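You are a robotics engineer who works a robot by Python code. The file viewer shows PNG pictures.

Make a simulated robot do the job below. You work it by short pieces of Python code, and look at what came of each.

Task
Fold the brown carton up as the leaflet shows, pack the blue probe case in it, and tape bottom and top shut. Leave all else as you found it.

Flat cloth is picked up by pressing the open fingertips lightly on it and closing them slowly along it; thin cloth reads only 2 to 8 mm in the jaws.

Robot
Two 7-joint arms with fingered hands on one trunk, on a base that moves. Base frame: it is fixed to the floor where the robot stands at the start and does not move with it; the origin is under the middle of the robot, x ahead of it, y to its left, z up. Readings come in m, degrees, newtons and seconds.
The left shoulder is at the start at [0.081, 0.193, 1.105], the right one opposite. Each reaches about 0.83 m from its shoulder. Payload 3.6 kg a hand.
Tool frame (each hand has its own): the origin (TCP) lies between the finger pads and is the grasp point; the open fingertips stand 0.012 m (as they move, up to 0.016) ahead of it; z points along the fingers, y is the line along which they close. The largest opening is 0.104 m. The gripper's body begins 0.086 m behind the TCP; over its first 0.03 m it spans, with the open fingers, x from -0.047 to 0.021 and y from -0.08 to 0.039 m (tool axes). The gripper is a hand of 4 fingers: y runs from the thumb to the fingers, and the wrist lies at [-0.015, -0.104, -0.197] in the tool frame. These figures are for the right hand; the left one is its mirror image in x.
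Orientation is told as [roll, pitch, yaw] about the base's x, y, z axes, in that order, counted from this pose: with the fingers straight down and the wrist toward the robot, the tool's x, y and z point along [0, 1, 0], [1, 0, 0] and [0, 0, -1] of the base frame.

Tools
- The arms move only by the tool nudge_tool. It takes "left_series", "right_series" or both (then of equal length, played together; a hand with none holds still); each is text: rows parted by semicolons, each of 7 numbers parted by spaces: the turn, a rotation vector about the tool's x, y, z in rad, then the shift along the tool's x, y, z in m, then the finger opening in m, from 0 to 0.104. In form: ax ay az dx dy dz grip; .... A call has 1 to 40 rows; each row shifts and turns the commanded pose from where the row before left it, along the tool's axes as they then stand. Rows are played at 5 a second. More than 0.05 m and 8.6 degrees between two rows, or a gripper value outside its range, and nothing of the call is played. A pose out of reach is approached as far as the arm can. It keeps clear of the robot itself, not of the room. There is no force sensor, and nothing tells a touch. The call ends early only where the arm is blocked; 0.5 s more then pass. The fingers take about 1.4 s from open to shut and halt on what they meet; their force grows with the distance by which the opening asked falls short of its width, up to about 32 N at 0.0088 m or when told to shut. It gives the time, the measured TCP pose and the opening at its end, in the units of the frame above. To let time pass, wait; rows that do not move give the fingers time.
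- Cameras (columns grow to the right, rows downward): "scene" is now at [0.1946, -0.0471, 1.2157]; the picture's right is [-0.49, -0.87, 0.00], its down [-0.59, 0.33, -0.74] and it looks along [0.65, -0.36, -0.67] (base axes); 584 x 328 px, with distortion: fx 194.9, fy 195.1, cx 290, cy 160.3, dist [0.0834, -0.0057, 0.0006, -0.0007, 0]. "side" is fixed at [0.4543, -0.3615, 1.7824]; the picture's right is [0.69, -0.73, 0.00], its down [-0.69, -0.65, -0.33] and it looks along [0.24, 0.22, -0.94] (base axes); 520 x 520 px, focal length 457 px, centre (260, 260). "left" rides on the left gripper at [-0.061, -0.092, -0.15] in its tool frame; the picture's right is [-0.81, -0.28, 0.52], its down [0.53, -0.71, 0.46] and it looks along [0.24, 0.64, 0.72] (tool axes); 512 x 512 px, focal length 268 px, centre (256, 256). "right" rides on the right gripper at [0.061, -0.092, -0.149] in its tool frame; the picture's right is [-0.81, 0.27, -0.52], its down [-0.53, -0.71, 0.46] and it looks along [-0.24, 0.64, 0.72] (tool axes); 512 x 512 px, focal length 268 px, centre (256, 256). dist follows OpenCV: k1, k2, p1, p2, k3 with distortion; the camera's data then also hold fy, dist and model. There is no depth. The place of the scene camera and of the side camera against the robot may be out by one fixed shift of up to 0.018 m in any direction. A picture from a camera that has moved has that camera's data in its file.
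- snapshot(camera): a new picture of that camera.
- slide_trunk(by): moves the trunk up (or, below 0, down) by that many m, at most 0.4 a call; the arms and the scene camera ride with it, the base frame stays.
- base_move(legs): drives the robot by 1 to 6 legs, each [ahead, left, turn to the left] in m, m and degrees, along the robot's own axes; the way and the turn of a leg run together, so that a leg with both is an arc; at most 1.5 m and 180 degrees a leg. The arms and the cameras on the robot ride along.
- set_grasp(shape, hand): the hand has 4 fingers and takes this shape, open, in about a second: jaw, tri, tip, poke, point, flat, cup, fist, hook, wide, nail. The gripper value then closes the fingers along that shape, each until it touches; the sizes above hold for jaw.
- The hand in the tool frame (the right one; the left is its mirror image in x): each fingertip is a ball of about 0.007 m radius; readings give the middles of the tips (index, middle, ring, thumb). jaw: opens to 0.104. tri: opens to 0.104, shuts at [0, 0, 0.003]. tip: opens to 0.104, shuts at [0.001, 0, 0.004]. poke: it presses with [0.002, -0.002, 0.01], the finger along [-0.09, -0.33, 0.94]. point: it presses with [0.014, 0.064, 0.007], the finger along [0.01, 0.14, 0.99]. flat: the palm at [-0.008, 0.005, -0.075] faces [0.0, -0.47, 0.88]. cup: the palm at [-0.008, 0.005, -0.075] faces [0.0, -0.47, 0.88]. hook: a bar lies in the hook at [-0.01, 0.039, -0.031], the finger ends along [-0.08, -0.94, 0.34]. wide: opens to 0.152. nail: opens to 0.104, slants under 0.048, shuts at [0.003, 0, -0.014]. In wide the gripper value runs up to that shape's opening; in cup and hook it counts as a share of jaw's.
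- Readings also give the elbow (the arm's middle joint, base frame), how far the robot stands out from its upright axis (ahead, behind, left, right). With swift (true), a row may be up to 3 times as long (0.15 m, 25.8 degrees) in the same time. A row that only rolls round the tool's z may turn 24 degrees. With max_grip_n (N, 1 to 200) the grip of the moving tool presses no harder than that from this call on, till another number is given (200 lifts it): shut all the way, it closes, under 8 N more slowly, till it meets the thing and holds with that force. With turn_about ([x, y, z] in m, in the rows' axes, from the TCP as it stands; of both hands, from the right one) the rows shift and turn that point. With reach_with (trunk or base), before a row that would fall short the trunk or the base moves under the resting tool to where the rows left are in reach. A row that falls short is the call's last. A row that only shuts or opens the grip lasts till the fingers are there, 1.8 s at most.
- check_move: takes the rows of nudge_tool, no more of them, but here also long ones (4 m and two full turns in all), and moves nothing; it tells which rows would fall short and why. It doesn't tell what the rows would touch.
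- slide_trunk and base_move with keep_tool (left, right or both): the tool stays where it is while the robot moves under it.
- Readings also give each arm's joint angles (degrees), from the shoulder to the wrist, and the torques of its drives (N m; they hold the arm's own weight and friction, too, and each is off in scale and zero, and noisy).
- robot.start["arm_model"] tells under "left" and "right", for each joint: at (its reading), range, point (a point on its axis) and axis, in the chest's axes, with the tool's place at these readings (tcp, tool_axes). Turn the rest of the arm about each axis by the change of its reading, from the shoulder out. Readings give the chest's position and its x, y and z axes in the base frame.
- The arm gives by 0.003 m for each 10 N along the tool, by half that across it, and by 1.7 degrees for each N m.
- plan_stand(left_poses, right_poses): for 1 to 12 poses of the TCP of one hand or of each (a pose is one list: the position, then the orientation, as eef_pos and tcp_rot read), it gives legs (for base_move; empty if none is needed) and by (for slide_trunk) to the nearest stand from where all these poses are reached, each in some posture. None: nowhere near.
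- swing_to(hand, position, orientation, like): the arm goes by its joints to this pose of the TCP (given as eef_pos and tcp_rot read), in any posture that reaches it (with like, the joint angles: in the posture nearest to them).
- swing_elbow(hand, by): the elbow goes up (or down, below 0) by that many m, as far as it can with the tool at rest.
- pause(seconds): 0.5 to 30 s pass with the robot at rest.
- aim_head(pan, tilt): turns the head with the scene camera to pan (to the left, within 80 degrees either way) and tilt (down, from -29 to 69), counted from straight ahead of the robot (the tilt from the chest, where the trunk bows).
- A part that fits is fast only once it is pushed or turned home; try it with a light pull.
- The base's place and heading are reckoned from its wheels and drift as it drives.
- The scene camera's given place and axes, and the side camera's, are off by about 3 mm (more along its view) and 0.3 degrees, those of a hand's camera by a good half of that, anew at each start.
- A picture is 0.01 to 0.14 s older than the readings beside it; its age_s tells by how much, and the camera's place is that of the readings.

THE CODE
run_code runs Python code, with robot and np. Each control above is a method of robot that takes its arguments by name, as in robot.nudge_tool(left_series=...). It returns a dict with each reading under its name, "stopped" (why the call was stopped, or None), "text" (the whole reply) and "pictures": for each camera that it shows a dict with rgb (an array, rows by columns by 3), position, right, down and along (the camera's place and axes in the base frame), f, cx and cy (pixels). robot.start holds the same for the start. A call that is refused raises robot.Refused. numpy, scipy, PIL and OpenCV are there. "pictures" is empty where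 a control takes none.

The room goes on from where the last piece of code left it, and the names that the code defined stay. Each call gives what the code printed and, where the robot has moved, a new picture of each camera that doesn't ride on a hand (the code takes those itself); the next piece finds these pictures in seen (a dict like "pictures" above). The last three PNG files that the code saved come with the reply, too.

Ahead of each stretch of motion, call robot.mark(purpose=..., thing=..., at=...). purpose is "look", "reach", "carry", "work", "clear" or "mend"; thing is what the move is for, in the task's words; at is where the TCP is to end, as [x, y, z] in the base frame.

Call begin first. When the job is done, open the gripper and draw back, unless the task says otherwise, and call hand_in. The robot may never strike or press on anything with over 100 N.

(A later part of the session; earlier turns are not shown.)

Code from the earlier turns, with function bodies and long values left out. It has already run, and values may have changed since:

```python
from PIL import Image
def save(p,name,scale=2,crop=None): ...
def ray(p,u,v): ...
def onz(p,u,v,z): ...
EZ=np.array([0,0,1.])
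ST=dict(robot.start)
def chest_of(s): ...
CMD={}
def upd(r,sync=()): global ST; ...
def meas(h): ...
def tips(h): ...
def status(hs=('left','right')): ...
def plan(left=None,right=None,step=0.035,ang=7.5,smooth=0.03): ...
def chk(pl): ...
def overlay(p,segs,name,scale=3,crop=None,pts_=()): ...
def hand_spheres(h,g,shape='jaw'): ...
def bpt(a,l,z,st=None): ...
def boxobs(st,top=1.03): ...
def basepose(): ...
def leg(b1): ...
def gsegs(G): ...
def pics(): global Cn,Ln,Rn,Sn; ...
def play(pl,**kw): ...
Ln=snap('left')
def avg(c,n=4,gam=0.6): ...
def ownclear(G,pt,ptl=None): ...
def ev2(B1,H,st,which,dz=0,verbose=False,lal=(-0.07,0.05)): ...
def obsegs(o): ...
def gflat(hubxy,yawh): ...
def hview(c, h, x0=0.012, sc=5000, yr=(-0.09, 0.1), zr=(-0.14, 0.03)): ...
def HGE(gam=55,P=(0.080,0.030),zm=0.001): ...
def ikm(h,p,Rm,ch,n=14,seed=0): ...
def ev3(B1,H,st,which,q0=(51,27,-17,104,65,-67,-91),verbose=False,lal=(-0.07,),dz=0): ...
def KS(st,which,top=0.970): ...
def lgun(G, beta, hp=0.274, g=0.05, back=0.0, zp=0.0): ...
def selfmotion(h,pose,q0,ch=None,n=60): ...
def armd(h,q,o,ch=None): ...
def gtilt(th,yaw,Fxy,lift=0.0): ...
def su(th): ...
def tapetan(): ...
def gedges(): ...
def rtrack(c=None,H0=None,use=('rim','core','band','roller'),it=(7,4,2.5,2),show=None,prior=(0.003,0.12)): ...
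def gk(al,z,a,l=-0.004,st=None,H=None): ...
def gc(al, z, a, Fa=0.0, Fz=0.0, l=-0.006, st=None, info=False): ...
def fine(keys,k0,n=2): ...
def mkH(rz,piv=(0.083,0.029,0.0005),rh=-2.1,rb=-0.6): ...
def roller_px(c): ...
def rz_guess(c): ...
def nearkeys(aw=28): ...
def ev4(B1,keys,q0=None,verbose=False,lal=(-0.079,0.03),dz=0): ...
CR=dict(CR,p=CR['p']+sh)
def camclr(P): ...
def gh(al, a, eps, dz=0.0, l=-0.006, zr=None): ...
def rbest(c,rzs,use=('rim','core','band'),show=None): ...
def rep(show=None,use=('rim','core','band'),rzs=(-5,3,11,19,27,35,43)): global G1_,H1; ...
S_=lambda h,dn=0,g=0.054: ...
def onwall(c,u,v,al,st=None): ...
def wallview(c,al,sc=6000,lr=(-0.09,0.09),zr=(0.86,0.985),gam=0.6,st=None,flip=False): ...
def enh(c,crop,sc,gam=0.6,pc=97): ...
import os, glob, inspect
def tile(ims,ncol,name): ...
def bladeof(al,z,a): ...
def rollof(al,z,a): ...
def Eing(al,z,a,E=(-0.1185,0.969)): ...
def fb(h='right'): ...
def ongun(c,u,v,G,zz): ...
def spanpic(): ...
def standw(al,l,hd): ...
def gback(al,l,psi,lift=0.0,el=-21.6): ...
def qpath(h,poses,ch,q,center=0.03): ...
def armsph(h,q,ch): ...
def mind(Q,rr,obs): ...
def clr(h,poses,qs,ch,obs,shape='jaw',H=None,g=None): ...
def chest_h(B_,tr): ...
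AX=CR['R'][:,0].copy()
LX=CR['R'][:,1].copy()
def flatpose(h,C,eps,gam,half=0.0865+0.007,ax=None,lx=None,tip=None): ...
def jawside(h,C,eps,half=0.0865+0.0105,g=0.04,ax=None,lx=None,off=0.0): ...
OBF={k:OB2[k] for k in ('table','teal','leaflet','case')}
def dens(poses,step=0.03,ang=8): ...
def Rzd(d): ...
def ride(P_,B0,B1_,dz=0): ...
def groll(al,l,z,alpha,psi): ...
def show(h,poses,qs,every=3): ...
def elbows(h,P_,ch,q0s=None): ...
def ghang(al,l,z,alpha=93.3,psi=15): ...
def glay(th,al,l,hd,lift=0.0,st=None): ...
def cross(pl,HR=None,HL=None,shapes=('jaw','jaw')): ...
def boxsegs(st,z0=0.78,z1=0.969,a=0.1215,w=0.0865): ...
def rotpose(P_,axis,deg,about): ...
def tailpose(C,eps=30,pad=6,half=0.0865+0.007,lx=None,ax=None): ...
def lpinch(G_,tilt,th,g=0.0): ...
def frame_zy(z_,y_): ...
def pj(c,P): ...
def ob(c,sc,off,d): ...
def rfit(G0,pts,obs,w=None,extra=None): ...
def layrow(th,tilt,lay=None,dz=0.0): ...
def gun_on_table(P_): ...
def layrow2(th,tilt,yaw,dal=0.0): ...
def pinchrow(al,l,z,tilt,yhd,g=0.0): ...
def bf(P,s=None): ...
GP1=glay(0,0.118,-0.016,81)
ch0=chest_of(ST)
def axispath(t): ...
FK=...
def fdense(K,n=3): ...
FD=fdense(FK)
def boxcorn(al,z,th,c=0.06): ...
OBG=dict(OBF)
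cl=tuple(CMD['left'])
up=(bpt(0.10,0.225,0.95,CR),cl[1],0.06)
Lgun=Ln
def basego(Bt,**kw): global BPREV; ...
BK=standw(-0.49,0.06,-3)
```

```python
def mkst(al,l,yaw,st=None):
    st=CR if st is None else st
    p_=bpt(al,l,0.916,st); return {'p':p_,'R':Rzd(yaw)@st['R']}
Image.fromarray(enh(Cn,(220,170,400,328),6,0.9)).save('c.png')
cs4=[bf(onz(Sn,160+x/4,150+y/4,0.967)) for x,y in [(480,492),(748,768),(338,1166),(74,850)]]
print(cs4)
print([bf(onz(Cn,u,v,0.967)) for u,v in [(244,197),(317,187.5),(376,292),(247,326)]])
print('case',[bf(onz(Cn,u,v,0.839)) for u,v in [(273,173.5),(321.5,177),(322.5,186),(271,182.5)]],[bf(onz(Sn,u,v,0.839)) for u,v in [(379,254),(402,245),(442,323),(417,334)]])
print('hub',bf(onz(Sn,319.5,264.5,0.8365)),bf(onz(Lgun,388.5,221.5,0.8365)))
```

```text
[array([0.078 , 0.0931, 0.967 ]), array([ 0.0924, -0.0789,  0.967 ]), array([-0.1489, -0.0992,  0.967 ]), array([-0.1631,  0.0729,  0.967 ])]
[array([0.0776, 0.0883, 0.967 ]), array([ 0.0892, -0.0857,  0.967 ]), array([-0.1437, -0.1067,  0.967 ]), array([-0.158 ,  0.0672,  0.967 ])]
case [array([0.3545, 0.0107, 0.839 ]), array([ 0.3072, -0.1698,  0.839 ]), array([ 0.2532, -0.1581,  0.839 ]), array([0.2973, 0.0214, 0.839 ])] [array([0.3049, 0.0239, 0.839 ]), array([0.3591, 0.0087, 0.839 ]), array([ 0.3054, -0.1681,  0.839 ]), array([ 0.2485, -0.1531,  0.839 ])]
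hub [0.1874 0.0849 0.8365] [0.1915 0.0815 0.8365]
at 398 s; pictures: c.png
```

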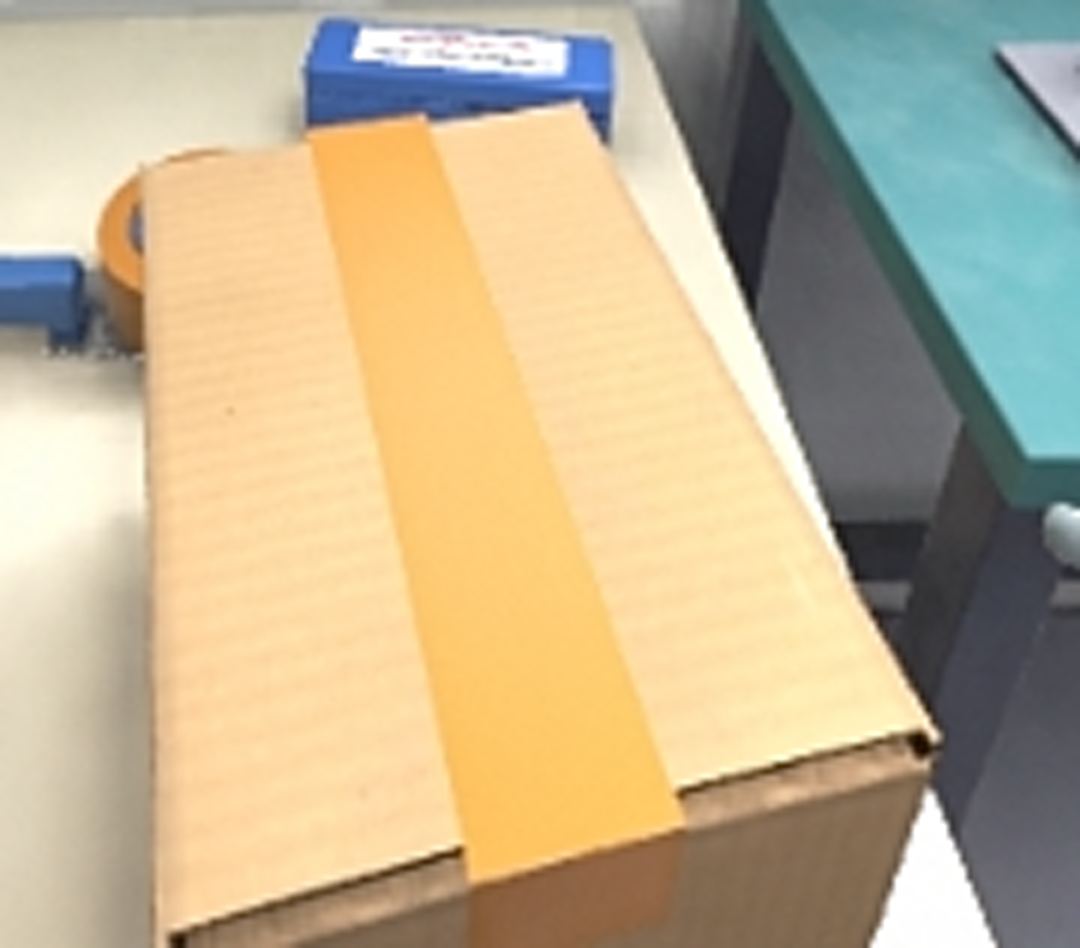

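```python
CB=mkst(-0.034,-0.007,4.7)
TIPP=np.array([0.0126,0.060,0.0022])
def flipposes(al,l,z,th,yaw,gapL,gapR,e0=-25,epsR=62,g=0.05):
    st=mkst(al,l,yaw); C=bpt(0,0,z,st); ax,lx=st['R'][:,0],st['R'][:,1]
    PL=jawside('left',C,th+e0,half=0.0865+0.0105+gapL,g=g,ax=ax,lx=lx)
    PL=(PL[0]-PL[1]@np.array([0.006,0.004,0]),PL[1],g)     # patch centre on the axis
    return PL,tailpose(C,epsR,half=0.0865+0.007+gapR,ax=ax,lx=lx)
PL0,PR0=flipposes(-0.034,-0.007,0.912,0,4.7,0.02,0.02)
ch0=chest_of(ST)
viaR=(PR0[0]-0.035*LX-0.02*AX+0.02*EZ,PR0[1],0.104)
viaL=(PL0[0]+0.02*LX-0.01*AX+0.03*EZ,dens([tuple(CMD['left']),PL0],1,30)[3][1],0.06)
pl=plan(left=[viaL,PL0],right=[viaR,PR0])
OBB=dict(OBG); OBB['box']=boxobs(CB,0.969)
for h in ('left','right'):
    qs=qpath(h,pl[h],ch0,np.array(ST[h+'_joint angles']),center=0.01); show(h,pl[h],qs,4); print(clr(h,pl[h],qs,ch0,OBB,g=None if h=='left' else 0.0))
print(chk(pl))
```

```text
left 0 [-0.013  0.19   0.949] e 0.000 m 8 [ 99  65 -68 135  52 -74  79] el [-0.24  0.51  1.1 ] wr [-0.12  0.25  1.13]
left 4 [-0.03   0.168  0.948] e 0.000 m 6 [ 72  78 -57 138  38 -33  89] el [-0.32  0.55  1.09] wr [-0.15  0.31  1.07]
left 8 [-0.047  0.146  0.947] e 0.000 m 14 [ 26  67 -23 130  22   0  94] el [-0.38  0.53  1.01] wr [-0.17  0.33  0.97]
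left 12 [-0.05   0.109  0.916] e 0.000 m 32 [ 33  52 -40 112  28  27  82] el [-0.36  0.48  0.94] wr [-0.15  0.3   0.86]
left 12 [-0.05   0.109  0.916] e 0.000 m 32 [ 33  52 -40 112  28  27  82] el [-0.36  0.48  0.94] wr [-0.15  0.3   0.86]
{('hand', 'table'): (0.033, 12), ('hand', 'box'): (0.019, 12), ('arm', 'table'): (0.038, 12)}
right 0 [-0.155 -0.165  0.989] e 0.000 m 10 [ 135  114 -123  134  138  -34   40] el [-0.53 -0.43  1.1 ] wr [-0.26 -0.35  1.04]
right 4 [-0.124 -0.16   0.985] e 0.000 m 15 [ 128  102 -114  129  134  -37   58] el [-0.48 -0.44  1.13] wr [-0.21 -0.35  1.06]
right 8 [-0.094 -0.155  0.98 ] e 0.000 m 22 [102  92 -86 121 134 -44  72] el [-0.42 -0.45  1.14] wr [-0.16 -0.35  1.08]
right 12 [-0.064 -0.119  0.959] e 0.000 m 26 [ 76  80 -57 118 122 -46  86] el [-0.37 -0.44  1.1 ] wr [-0.12 -0.31  1.06]
right 12 [-0.064 -0.119  0.959] e 0.000 m 26 [ 76  80 -57 118 122 -46  86] el [-0.37 -0.44  1.1 ] wr [-0.12 -0.31  1.06]
{('hand', 'box'): (0.012, 12)}
check 13 rows: every row is in reach
left fingertips at the last pose, as now bent (base frame): [[0.595, -0.184, 0.944], [0.602, -0.186, 0.929], [0.61, -0.182, 0.914], [0.49, -0.176, 0.887]]
right fingertips at the last pose, as now bent (base frame): [[0.531, -0.408, 0.908], [0.472, -0.45, 0.961], [0.458, -0.453, 0.956], [0.519, -0.431, 0.938]]
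True
at 398 s; pictures: scene, side
```

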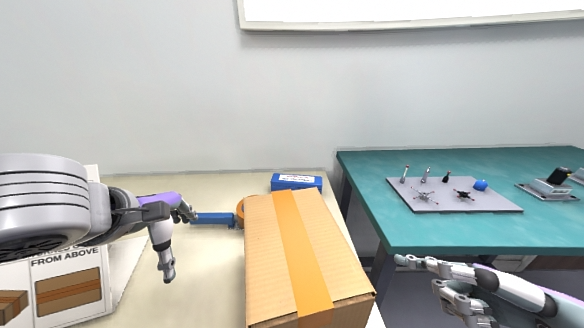

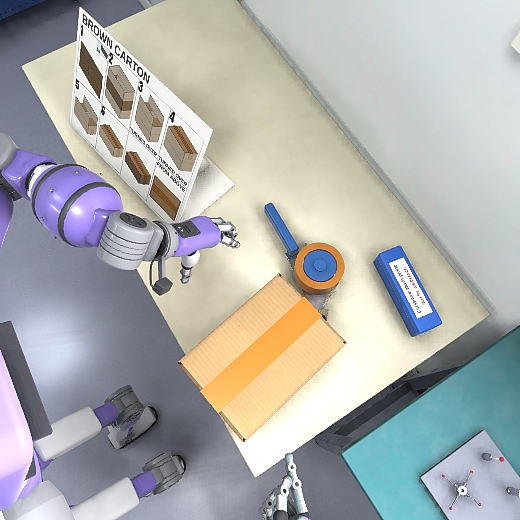

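```python
play(pl); status(); pics()
print(fb('left'),fb('right')); print(ST['left_fingertips'],ST['right_fingertips'])
print(bf(tips('left'),CB),bf(tips('right'),CB)[[0,3]], bf(np.array(ST['left_elbow'])),bf(np.array(ST['right_elbow'])))
segs=boxsegs(CB)
tile([np.asarray(Image.open(n_)) for n_ in (overlay(Ln,segs,'l.png',2) or 'l.png',overlay(Rn,segs,'r.png',2) or 'r.png')],2,'m.png')
os.remove('l.png'); os.remove('r.png')
```

```text
left pos [ 0.5463 -0.1778  0.9114] rpy [-89.8 -25.6  -4.2] err mm [ 3.4 -2.  -4.3] deg [ 0.1 -0.6  0.7] gap 0.0496
   q [19.6, 31.5, -13.9, 111.0, -32.9, 28.6, 132.7] tau [5.56, 3.83, 2.22, 7.36, 0.66, 0.34, -0.04]
right pos [ 0.4921 -0.4012  0.9547] rpy [ 79.5  61.4 -16.6] err mm [ 1.1 -2.5 -4.3] deg [ 0.3 -0.1  0.3] gap 0.0
   q [96.8, 81.3, -81.5, 116.8, 127.1, -42.5, 81.0] tau [9.95, 5.13, 9.42, 0.53, 0.58, 0.38, -0.04]
t 401.4 base [0.0983, -0.15, -12.5] chest [0.1562, -0.164, 1.1535] [0.8465, -0.1847, -0.4993]
[-1.1  1.6 -0.7] [ 1.   2.  -0.7]
[[-0.0064, 0.0321, 0.0034], [0.0104, 0.0328, 0.0042], [0.0272, 0.0335, -0.0001], [-0.0004, -0.0324, 0.003]] [[0.014, 0.0625, -0.0005], [-0.0099, -0.0073, -0.0571], [-0.0253, -0.0101, -0.0629], [0.019, 0.0309, -0.0274]]
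[[ 0.0236  0.1122  0.931 ]
 [ 0.0315  0.1115  0.9162]
 [ 0.0394  0.116   0.9013]
 [-0.032   0.112   0.8978]] [[ 0.0037 -0.1184  0.9065]
 [-0.0079 -0.1421  0.9389]] [-0.4172  0.4063  0.8743] [-0.3709 -0.4423  1.1175]
at 401 s; pictures: scene, side
```

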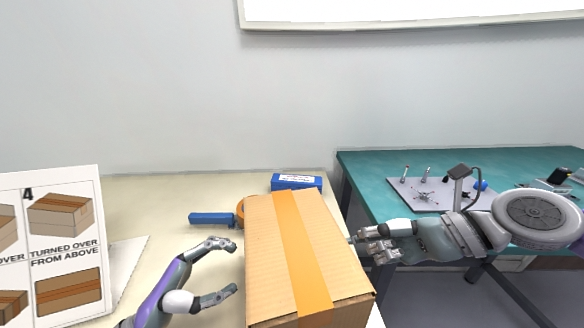

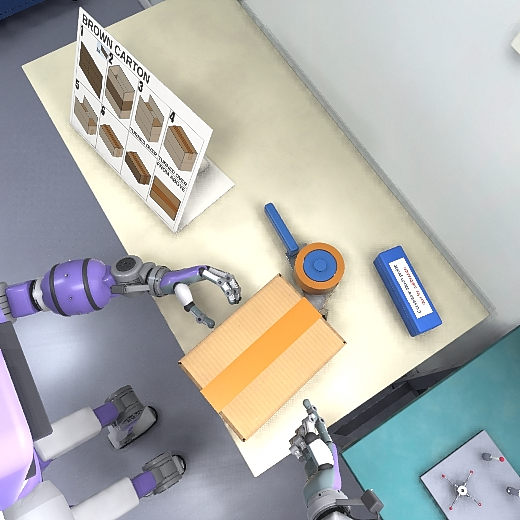

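View /workdir/runs/start0/m.png

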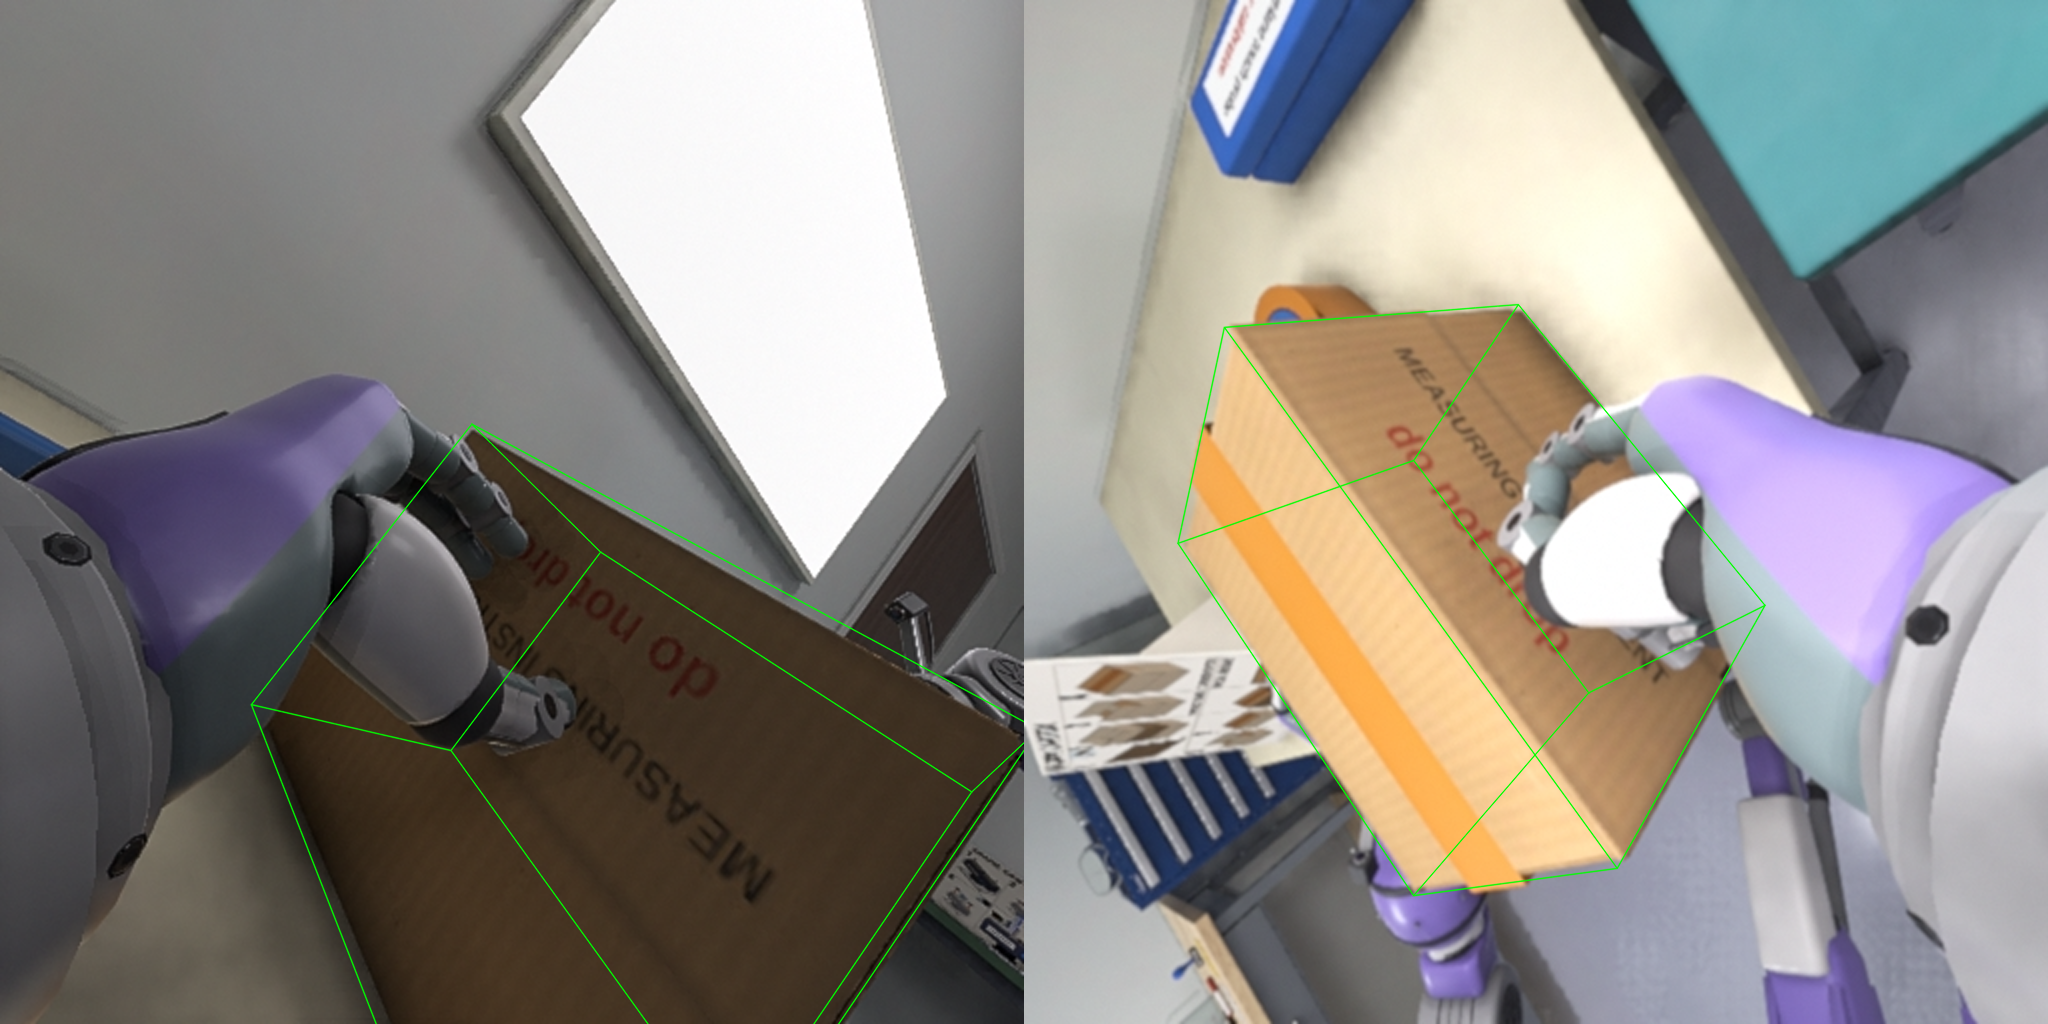

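```python
dL=PL0[0]*0-np.array([0.0034,-0.002,-0.0043]); dR=-np.array([0.0011,-0.0025,-0.0043])
def FP(al,l,z,th,yaw,sq):
    a,b=flipposes(al,l,z,th,yaw,-sq,-sq)
    return (a[0]+dL*0.7,a[1],a[2]),(b[0]+dR+b[1]@np.array([-0.0014,-0.0025,0.0027]),b[1],b[2])
FK=[(-0.034,-0.007,0.911,0,4.7),(-0.034,-0.007,0.942,4,4.7),(-0.032,-0.008,0.969,20,4.3),(-0.028,-0.009,0.979,45,3.8),(-0.025,-0.011,0.974,80,3),(-0.028,-0.013,0.952,115,2.3),(-0.034,-0.015,0.917,145,1.5),(-0.037,-0.016,0.875,170,1),(-0.037,-0.016,0.846,180,1)]
FD=fdense(FK,4)
pl={'left':[FP(*k,0.003)[0] for k in FD],'right':[FP(*k,0.003)[1] for k in FD]}
print(len(FD),np.round(np.diff(FD[:,3]),1).max())
for cen in (0.0,0.01):
    qs=qpath('left',pl['left'],chest_of(ST),np.array(ST['left_joint angles']),center=cen); show('L',pl['left'],qs,4); print(clr('left',pl['left'],qs,chest_of(ST),OBG))
print(chk(pl))
```

```text
33 9.2
L 0 [-0.05   0.087  0.918] e 0.000 m 30 [ 21  31 -17 113 -34  25 134] el [-0.41  0.4   0.87] wr [-0.15  0.28  0.86]
L 4 [-0.05   0.087  0.949] e 0.000 m 23 [ 23  38 -20 120 -33  15 141] el [-0.4   0.43  0.89] wr [-0.16  0.28  0.9 ]
L 8 [-0.046  0.086  0.978] e 0.000 m 14 [ 33  54 -32 129 -15  -4 147] el [-0.36  0.49  0.95] wr [-0.16  0.28  0.95]
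L 12 [-0.038  0.086  0.989] e 0.000 m 9 [ 57  66 -50 135  18 -17 149] el [-0.31  0.52  1.02] wr [-0.15  0.28  1.01]
L 16 [-0.03   0.084  0.984] e 0.000 m 13 [100  69 -85 130  74 -24 141] el [-0.26  0.52  1.1 ] wr [-0.11  0.28  1.06]
L 20 [-0.028  0.082  0.959] e 0.000 m 27 [104  63 -86 117 116 -42 131] el [-0.23  0.5   1.1 ] wr [-0.05  0.28  1.06]
L 24 [-0.032  0.08   0.92 ] e 0.000 m 28 [100  55 -87 101 136 -59 133] el [-0.2   0.48  1.08] wr [0.   0.28 1.02]
L 28 [-0.034  0.079  0.875] e 0.000 m 21 [ 90  45 -80  83 143 -75 141] el [-0.19  0.44  1.03] wr [0.04 0.28 0.95]
L 32 [-0.035  0.079  0.845] e 0.000 m 19 [ 85  40 -78  73 145 -82 143] el [-0.18  0.42  1.  ] wr [0.05 0.28 0.9 ]
L 32 [-0.035  0.079  0.845] e 0.000 m 19 [ 85  40 -78  73 145 -82 143] el [-0.18  0.42  1.  ] wr [0.05 0.28 0.9 ]
{('hand', 'table'): (0.031, 32), ('hand', 'leaflet'): (0.029, 32), ('arm', 'table'): (0.04, 0), ('arm', 'leaflet'): (0.033, 32)}
L 0 [-0.05   0.087  0.918] e 0.000 m 30 [ 24  38 -24 113 -14  22 116] el [-0.4   0.43  0.89] wr [-0.15  0.28  0.86]
L 4 [-0.05   0.087  0.949] e 0.000 m 23 [ 30  48 -32 120  21  14  91] el [-0.37  0.47  0.92] wr [-0.16  0.28  0.9 ]
L 8 [-0.046  0.086  0.978] e 0.000 m 14 [ 30  50 -27 129  46  -5  84] el [-0.37  0.48  0.93] wr [-0.16  0.28  0.95]
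L 12 [-0.038  0.086  0.989] e 0.000 m 9 [ 30  38 -12 135  58 -41  93] el [-0.37  0.43  0.89] wr [-0.15  0.28  1.01]
L 16 [-0.03   0.084  0.984] e 0.000 m 13 [ 44  36 -12 130  70 -70 120] el [-0.31  0.42  0.9 ] wr [-0.11  0.28  1.06]
L 20 [-0.028  0.082  0.959] e 0.000 m 27 [ 65  50 -35 117  96 -67 140] el [-0.25  0.47  0.98] wr [-0.05  0.28  1.06]
L 24 [-0.032  0.08   0.92 ] e 0.000 m 33 [ 90  53 -73 101 128 -64 138] el [-0.21  0.47  1.05] wr [0.   0.28 1.02]
L 28 [-0.034  0.079  0.875] e 0.000 m 26 [ 83  44 -69  83 136 -79 145] el [-0.2   0.44  1.  ] wr [0.04 0.28 0.95]
L 32 [-0.035  0.079  0.845] e 0.000 m 24 [ 79  39 -66  73 137 -86 147] el [-0.19  0.41  0.98] wr [0.05 0.28 0.9 ]
L 32 [-0.035  0.079  0.845] e 0.000 m 24 [ 79  39 -66  73 137 -86 147] el [-0.19  0.41  0.98] wr [0.05 0.28 0.9 ]
{('hand', 'table'): (0.031, 32), ('hand', 'leaflet'): (0.029, 32), ('arm', 'table'): (0.04, 0), ('arm', 'leaflet'): (0.033, 32)}
check 33 rows: every row is in reach
left fingertips at the last pose, as now bent (base frame): [[0.528, -0.21, 0.824], [0.521, -0.209, 0.839], [0.513, -0.204, 0.853], [0.584, -0.217, 0.857]]
right fingertips at the last pose, as now bent (base frame): [[0.522, -0.389, 0.846], [0.458, -0.43, 0.901], [0.443, -0.433, 0.897], [0.506, -0.411, 0.878]]
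True
at 401 s; pictures: scene, side
```

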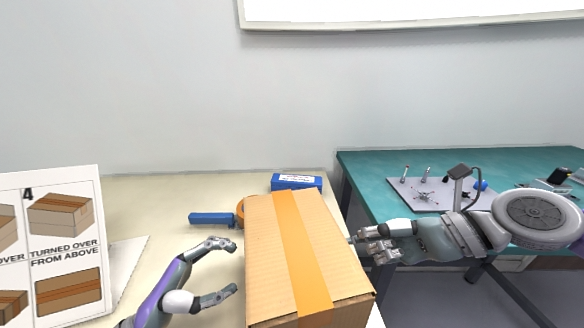

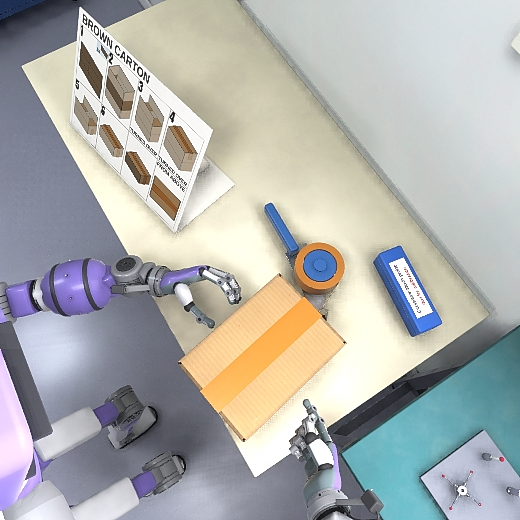

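```python
fL0,fR0=fb('left'),fb('right'); tL0=np.array(ST['left_fingertips']); tR0=np.array(ST['right_fingertips'])
a,b=FP(*FK[0],0.003)
robot.mark(purpose='reach',thing='carton (hold it between both hands)',at=[float(x) for x in a[0]])
play(plan(left=[a],right=[b],step=0.012))
def sqz():
    print('F',fb('left')-fL0,fb('right')-fR0,'err',np.round(1000*CR['R'].T@(meas('left')[0]-CMD['left'][0]),1),np.round(1000*CR['R'].T@(meas('right')[0]-CMD['right'][0]),1))
    print('tip defl mm L',np.round(1000*(np.array(ST['left_fingertips'])-tL0),1).tolist(),'R',np.round(1000*(np.array(ST['right_fingertips'])-tR0)[0],1))
    tl=bf(tips('left'),CB); tr_=bf(tips('right'),CB)[0]; print('tips',tl.tolist(),tr_,'width',np.round(tl[[0,1,3],1].mean()-tr_[1]-0.014,4),ST['left_joint angles'])
sqz()
```

```text
F [1.  9.2 1.3] [ -0.7 -12.1   3.1] err [ 2.9  1.6 -1.7] [ 3.1 -5.6 -3.4]
tip defl mm L [[0.0, 0.0, 0.0], [0.0, 0.0, 0.0], [0.0, 0.0, 0.0], [0.0, 0.0, 0.0]] R [ 0.1  3.7 -1.1]
tips [[0.0206, 0.0935, 0.9358], [0.0285, 0.0928, 0.921], [0.0363, 0.0973, 0.9061], [-0.035, 0.093, 0.9024]] [ 0.0032 -0.0964  0.9091] width 0.1755 [20.7, 30.4, -16.6, 112.3, -34.0, 25.4, 132.1]
at 402 s; pictures: scene, side
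```

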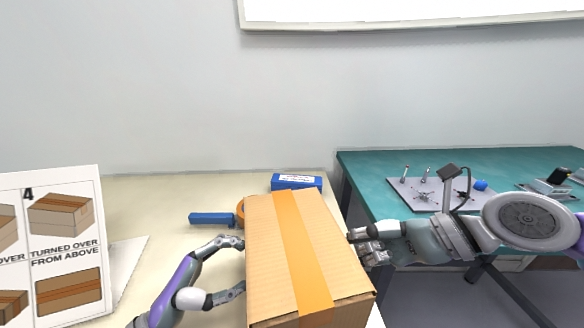

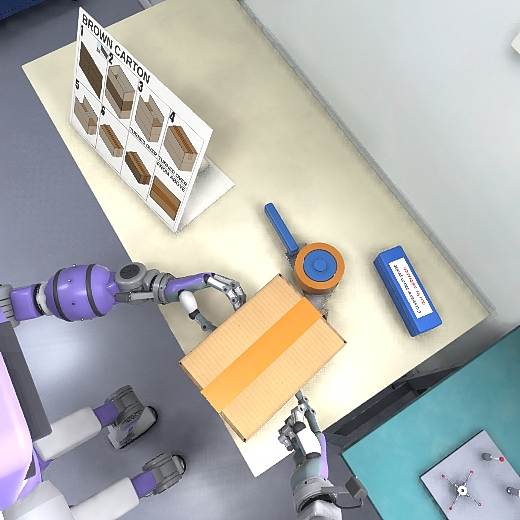

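```python
FD=fdense(FK,5)
PL=[FP(*k,0.0027) for k in FD]
robot.mark(purpose='work',thing='carton (turn it over, open side up)',at=[float(x) for x in PL[-1][0][0]])
def stage(i,j):
    play({'left':[p[0] for p in PL[i:j]],'right':[p[1] for p in PL[i:j]]}); print('turn',FD[j-1,3]); sqz()
stage(1,16)
pics()
def boxsegs_t(k):
    al,l,z,th,yaw=k; st=mkst(al,l,yaw); cs_2=boxcorn(0,z,th,0.969-0.911); S=[]
    o=[0,1,3,2]
    for w_ in (-0.0865,0.0865):
        for i in range(4): S.append((bpt(cs_2[o[i]][0],w_,cs_2[o[i]][1],st),bpt(cs_2[o[(i+1)%4]][0],w_,cs_2[o[(i+1)%4]][1],st)))
    for i in range(4): S.append((bpt(cs_2[i][0],-0.0865,cs_2[i][1],st),bpt(cs_2[i][0],0.0865,cs_2[i][1],st)))
    return S
overlay(Rn,boxsegs_t(FD[15]),'r.png',2)
```

```text
turn 45.0
F [4.3 4.7 0.8] [  1.6 -11.5  -2.1] err [ 3.7  2.  -3.9] [ 1.8 -6.1 -6.5]
tip defl mm L [[1.0, -1.3, 0.7], [1.2, 0.5, 0.0], [0.0, 0.0, 0.0], [0.2, -1.3, -0.1]] R [ 0.4 -0.3 -0.3]
tips [[0.0378, 0.0906, 0.98], [0.0346, 0.0906, 0.9632], [0.0296, 0.095, 0.9484], [-0.0248, 0.0919, 0.9964]] [ 0.0047 -0.0988  0.9777] width 0.1758 [55.9, 65.8, -49.9, 134.0, 15.8, -17.1, 150.5]
at 406 s; pictures: scene, side, r.png
```

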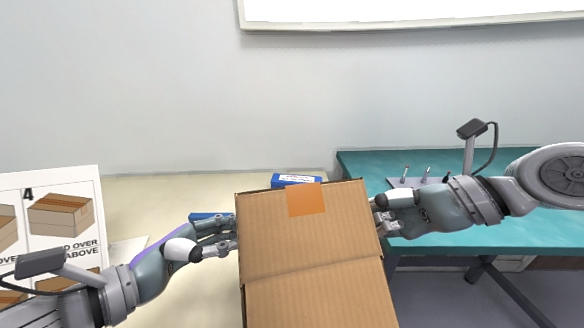

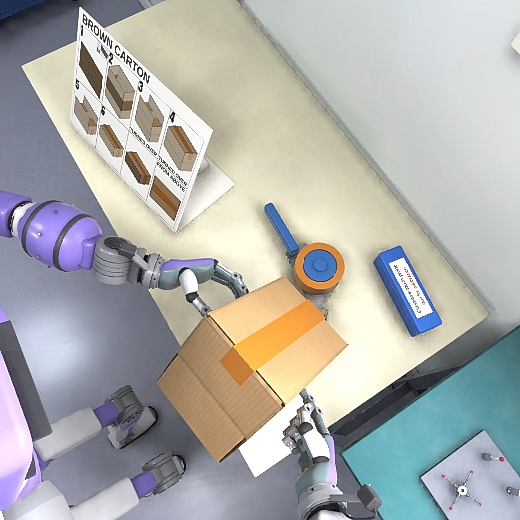

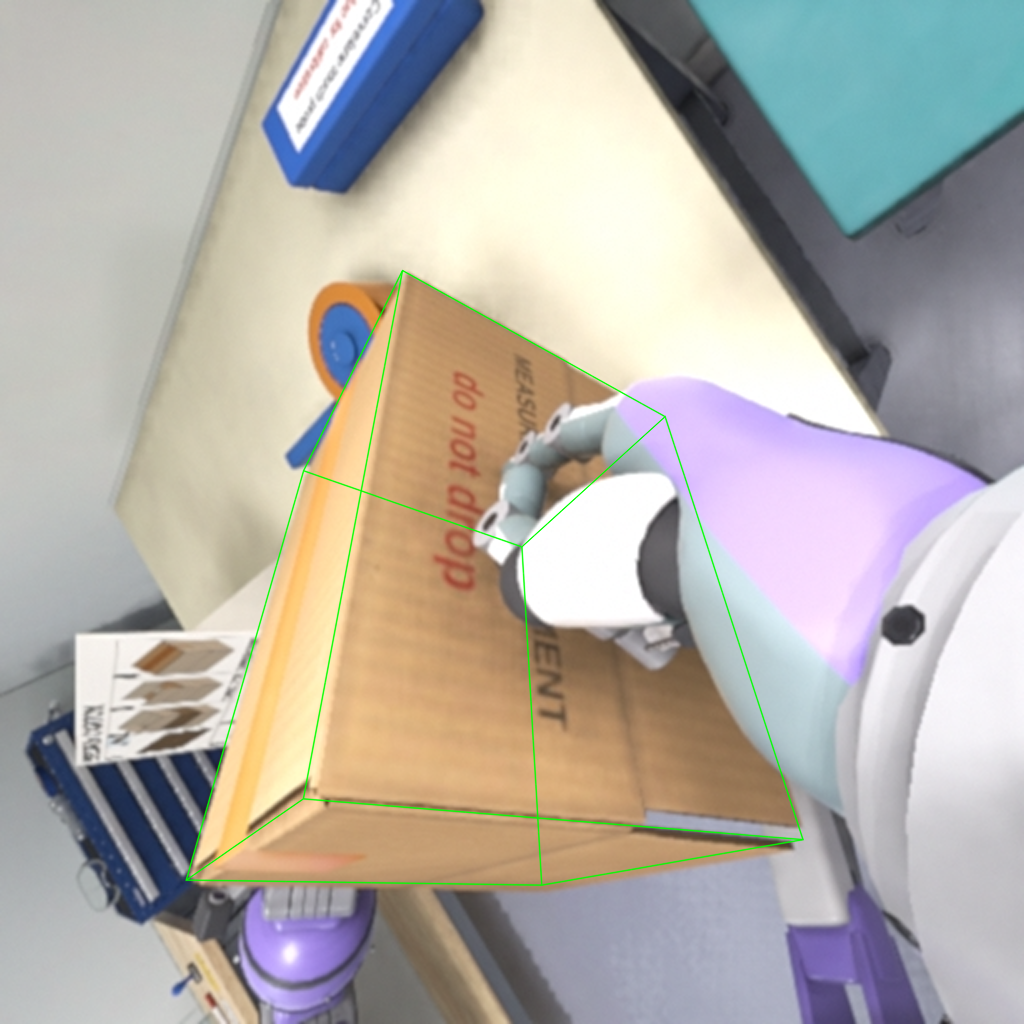

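```python
stage(16,34)
pics(); overlay(Rn,boxsegs_t(FD[33]),'r.png',2)
print(bf(np.array(ST['left_elbow'])),mind(*armsph('left',np.array(ST['left_joint angles']),chest_of(ST)),OBG))
```

```text
turn 161.761038961039
F [1.8 8.5 0.1] [  0.  -11.   -0.1] err [ 1.5  2.5 -2.8] [ 1.4 -6.8 -6.1]
tip defl mm L [[0.2, -0.6, 0.4], [0.5, 0.1, 0.0], [0.0, 0.0, 0.0], [0.8, -0.8, -0.5]] R [ 0.4 -0.3 -0.3]
tips [[-0.0095, 0.0861, 0.8633], [-0.0224, 0.0863, 0.8746], [-0.0339, 0.0912, 0.886], [0.0325, 0.0847, 0.9129]] [-0.009  -0.1051  0.8899] width 0.1768 [86.3, 47.9, -72.1, 89.4, 134.2, -72.8, 141.9]
[-0.203   0.4506  1.0231] {'table': 0.132, 'teal': 0.436, 'leaflet': 0.055, 'case': 0.348, 'gun': 0.152, 'handle': 0.173}
at 410 s; pictures: scene, side, r.png
```

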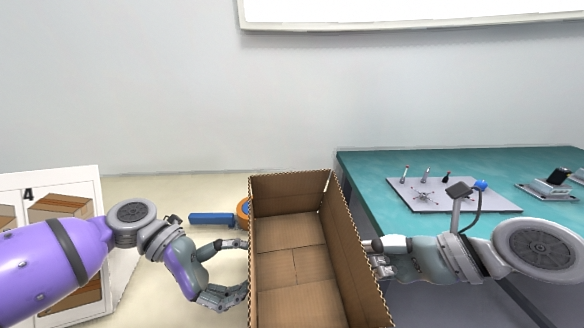

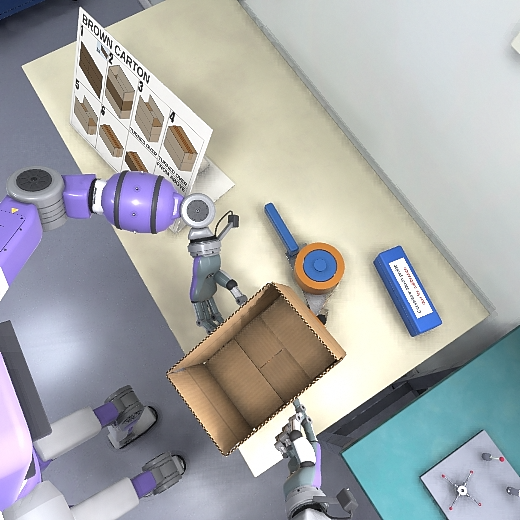

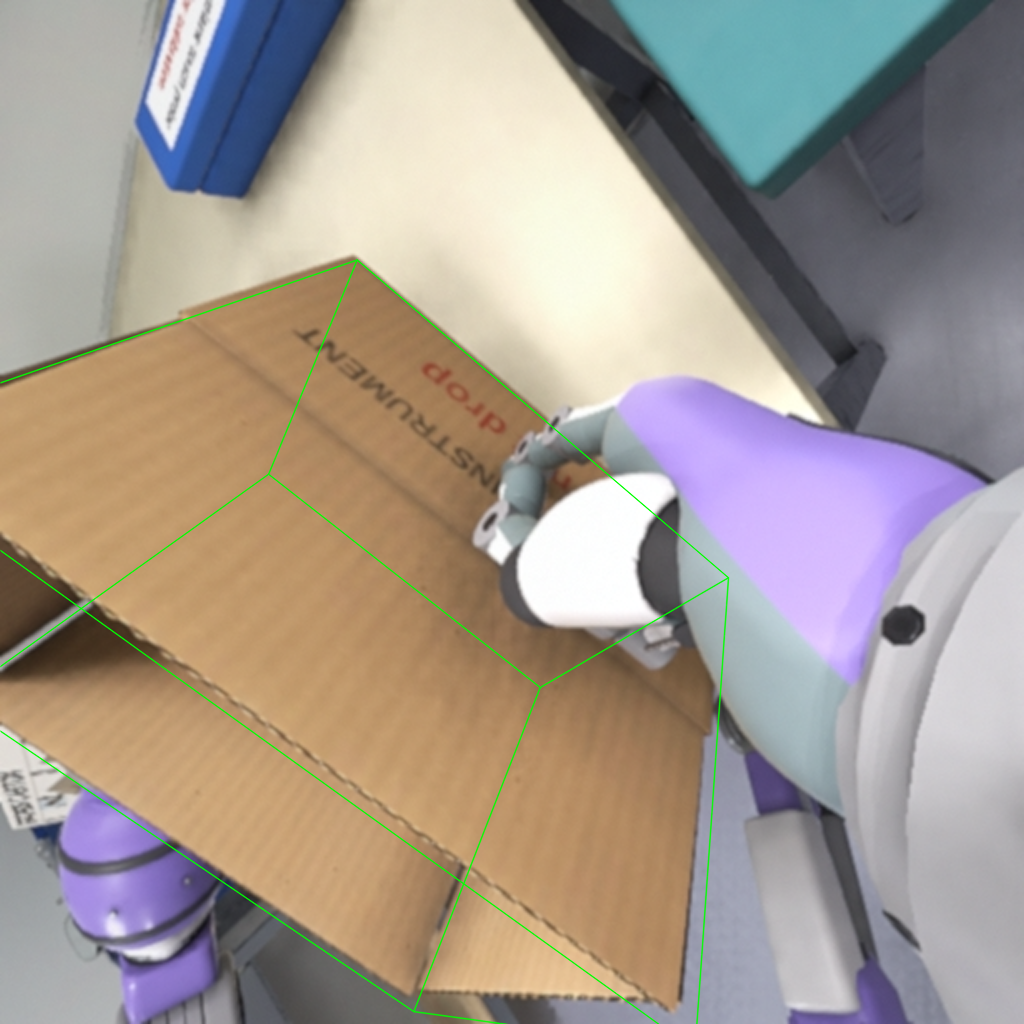

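```python
last=list(FK[-1]); PL+= [FP(last[0],last[1],z,180,last[4],0.0027) for z in (0.842,0.8385)]; FD=np.vstack([FD,[last,last]])
stage(34,len(PL))
a,b=FP(last[0],last[1],0.8385,180,last[4],-0.004); a2,b2=FP(last[0],last[1],0.85,175,last[4],-0.022)
robot.mark(purpose='clear',thing='carton (set upright)',at=[float(x) for x in a2[0]])
play({'left':[a,a2],'right':[b,b2]}); pics()
CB=mkst(last[0],last[1],last[4])
overlay(Rn,boxsegs(CB),'r.png',2)
```

```text
turn 180.0
F [0.8 5.5 2.6] [ 1.5 -8.8 -0.2] err [ 2.4  4.6 -1.4] [ 2.6 -6.8 -4.2]
tip defl mm L [[0.2, -0.6, 0.4], [0.5, 0.1, 0.0], [0.0, 0.0, 0.0], [0.9, -1.6, -0.5]] R [ 0.4 -0.3 -0.3]
tips [[-0.0172, 0.0884, 0.8173], [-0.0258, 0.0884, 0.8321], [-0.033, 0.0931, 0.8466], [0.0391, 0.0862, 0.8514]] [-0.0085 -0.1052  0.8395] width 0.1789 [82.3, 39.0, -74.0, 70.9, 141.2, -84.2, 143.0]
at 413 s; pictures: scene, side, r.png
```

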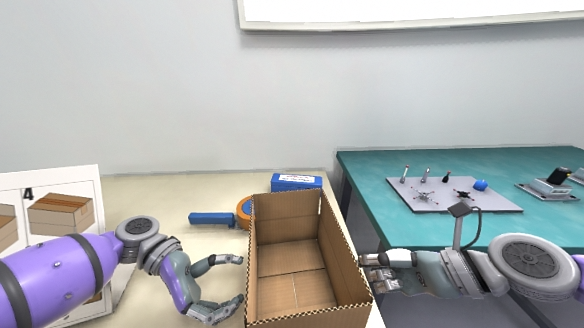

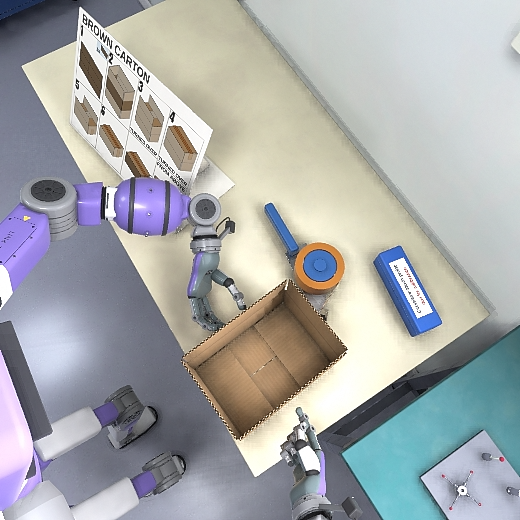

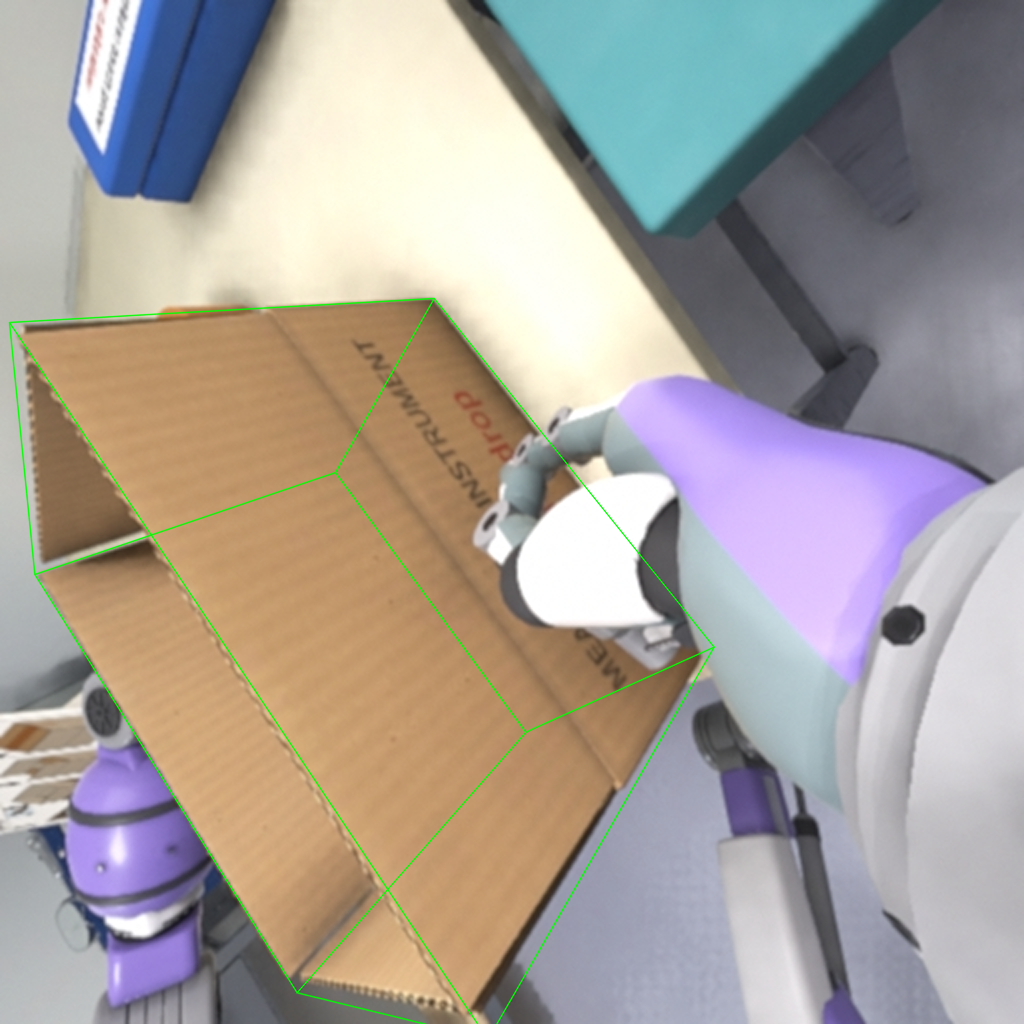

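```python
robot.mark(purpose='look',thing='carton (tape on its near wall, and its inside)',at=[float(x) for x in meas('right')[0]])
upd(robot.aim_head(pan=-6,tilt=45)); pics()
c_,r_=hand_spheres('right',0.06,'jaw')
print(np.round(np.c_[c_,r_],3).tolist())
Image.fromarray(enh(avg('scene',6,1.0),(215,110,400,328),5,0.7)).save('c.png')
```

```text
[[0.006, 0.038, 0.004, 0.007], [0.006, 0.04, -0.015, 0.009], [0.006, 0.043, -0.034, 0.01], [0.006, 0.034, -0.053, 0.01], [0.006, 0.026, -0.072, 0.013], [-0.011, 0.038, 0.004, 0.007], [-0.011, 0.04, -0.015, 0.009], [-0.011, 0.043, -0.034, 0.01], [-0.011, 0.034, -0.053, 0.01], [-0.011, 0.026, -0.072, 0.013], [-0.028, 0.038, 0.0, 0.007], [-0.028, 0.04, -0.018, 0.009], [-0.028, 0.043, -0.036, 0.01], [-0.028, 0.034, -0.054, 0.01], [-0.028, 0.026, -0.072, 0.013], [0.0, -0.038, 0.003, 0.007], [0.0, -0.041, -0.016, 0.009], [0.0, -0.045, -0.036, 0.013], [0.0, -0.028, -0.075, 0.021], [-0.024, 0.012, -0.09, 0.023], [-0.024, -0.012, -0.105, 0.024], [0.0, 0.012, -0.09, 0.023], [0.0, -0.012, -0.105, 0.024], [-0.015, -0.035, -0.115, 0.033], [-0.015, -0.062, -0.143, 0.043], [-0.015, -0.104, -0.197, 0.05], [0.063, -0.097, -0.155, 0.019], [0.03, -0.085, -0.152, 0.014]]
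at 415 s; pictures: scene, side, c.png
```

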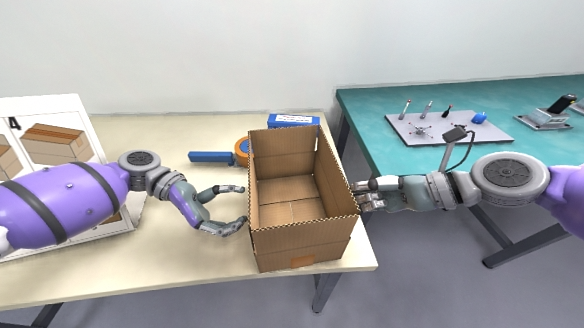

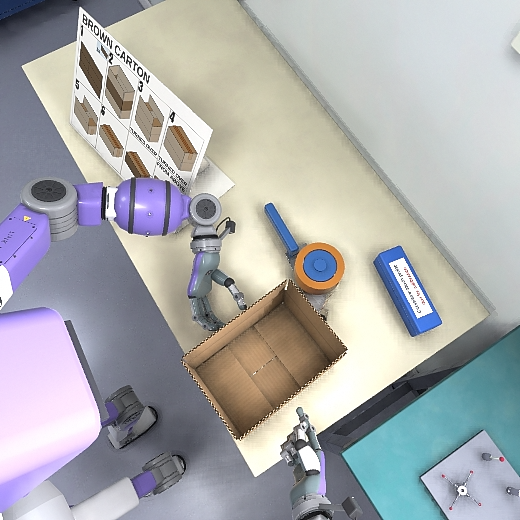

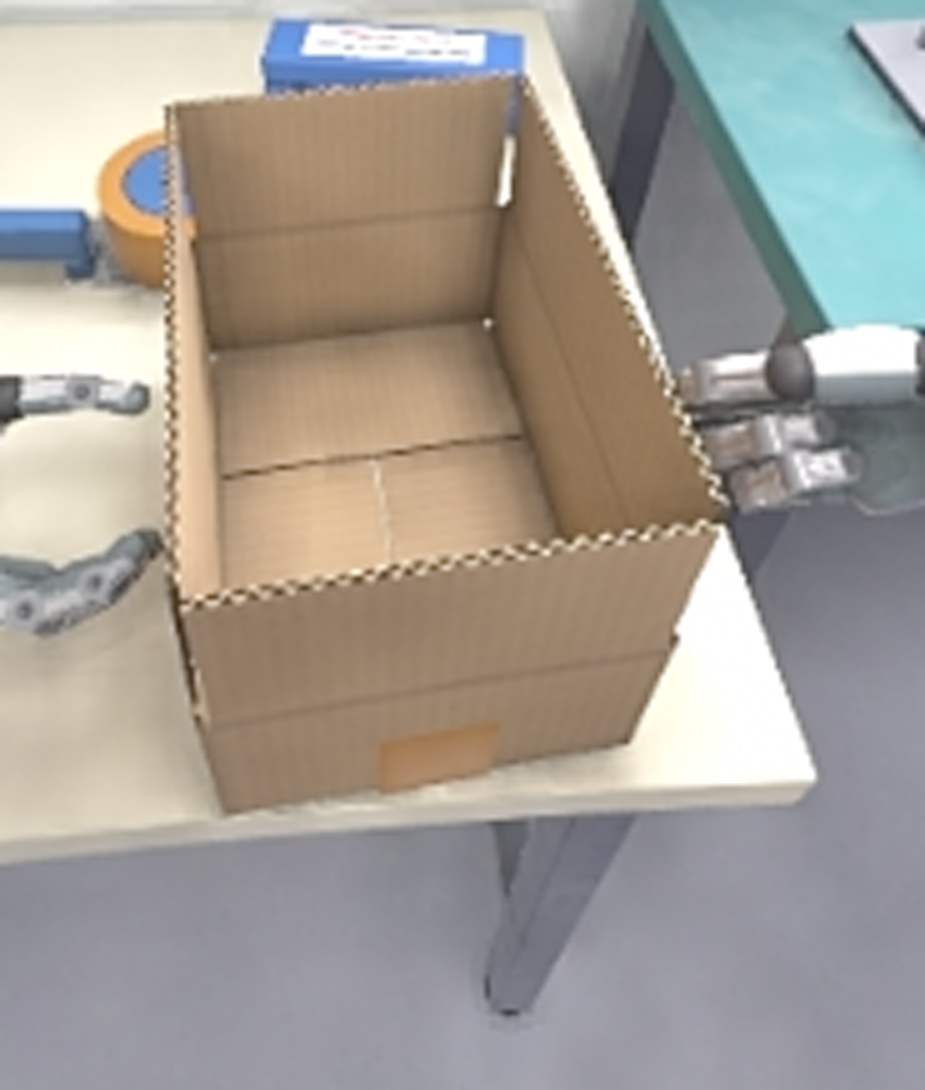

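```python
def ofs(x,y): return (215+(x+0.5)/5-0.5,110+(y+0.5)/5-0.5)
print('bottom near corners',[bf(onz(Cn,*ofs(x,y),0.782)) for x,y in [(228,812),(628,742)]],'tape',[bf(onwall(Cn,*ofs(x,y),-0.1215,CB)) if False else None for x,y in [(380,742)]])
print('long tips',[bf(onz(Cn,*ofs(x,y),0.9695)) for x,y in [(170,105),(523,78),(722,505),(175,590)]])
print('short tips',[bf(onz(Cn,*ofs(x,y),0.9655)) for x,y in [(178,104),(512,76),(715,523),(186,604)]])
print('side tips',[bf(onz(Sn,u,v,0.968)) for u,v in [(289,281),(347,351),(240,438.5),(183,359)]])
print('table edge',[bf(onz(Cn,*ofs(x,y),0.78)) for x,y in [(0,837),(816,777)]])
def wallpt(c,u,v,al,st):
    o=np.asarray(c['position'],float); d_=ray(c,u,v); d_=d_[1] if isinstance(d_,tuple) else d_
    n_=st['R'][:,0]; t_=(al-(o-st['p'])@n_)/(d_@n_); return bf(o+t_*d_,st)
print('tape',[wallpt(Cn,*ofs(x,y),-0.1215,CB) for x,y in [(380,742),(500,722),(382,793),(490,770)]])
for pitch in (0,6,12,18):
    for zt in (0.828,0.836):
        a=np.radians(pitch); c_,r_=hand_spheres('right',0.075,'jaw')
        l_=c_[:,1]*np.cos(a)-c_[:,2]*np.sin(a); z_=zt-c_[:,2]*np.cos(a)+c_[:,1]*np.sin(a)*-1
        dz=np.clip(z_-0.9695,0,None); rr=np.sqrt(np.clip(r_**2-dz**2,0,None)); ok=dz<r_
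        print(pitch,zt,'span',np.round((l_-rr)[ok].min(),3),np.round((l_+rr)[ok].max(),3))
```

```text
bottom near corners [array([-0.1532,  0.0722,  0.782 ]), array([-0.1523, -0.1005,  0.782 ])] tape [None]
long tips [array([0.0832, 0.0698, 0.9695]), array([ 0.0804, -0.0951,  0.9695]), array([-0.1484, -0.0971,  0.9695]), array([-0.1512,  0.069 ,  0.9695])]
short tips [array([0.0891, 0.0667, 0.9655]), array([ 0.0883, -0.0922,  0.9655]), array([-0.1519, -0.0944,  0.9655]), array([-0.1538,  0.0664,  0.9655])]
side tips [array([0.0813, 0.0707, 0.968 ]), array([ 0.0818, -0.0907,  0.968 ]), array([-0.152, -0.091,  0.968]), array([-0.1534,  0.0729,  0.968 ])]
table edge [array([-0.1457,  0.1634,  0.78  ]), array([-0.1748, -0.1748,  0.78  ])]
tape [array([-0.1215,  0.0281,  0.8474]), array([-0.1215, -0.0182,  0.8455]), array([-0.1215,  0.0269,  0.7908]), array([-0.1215, -0.0186,  0.7938])]
0 0.828 span -0.11 0.056
0 0.836 span -0.104 0.056
6 0.828 span -0.089 0.059
6 0.836 span -0.087 0.059
12 0.828 span -0.072 0.062
12 0.836 span -0.069 0.062
18 0.828 span -0.056 0.064
18 0.836 span -0.052 0.064
at 415 s; pictures: none, as the robot has not moved
```

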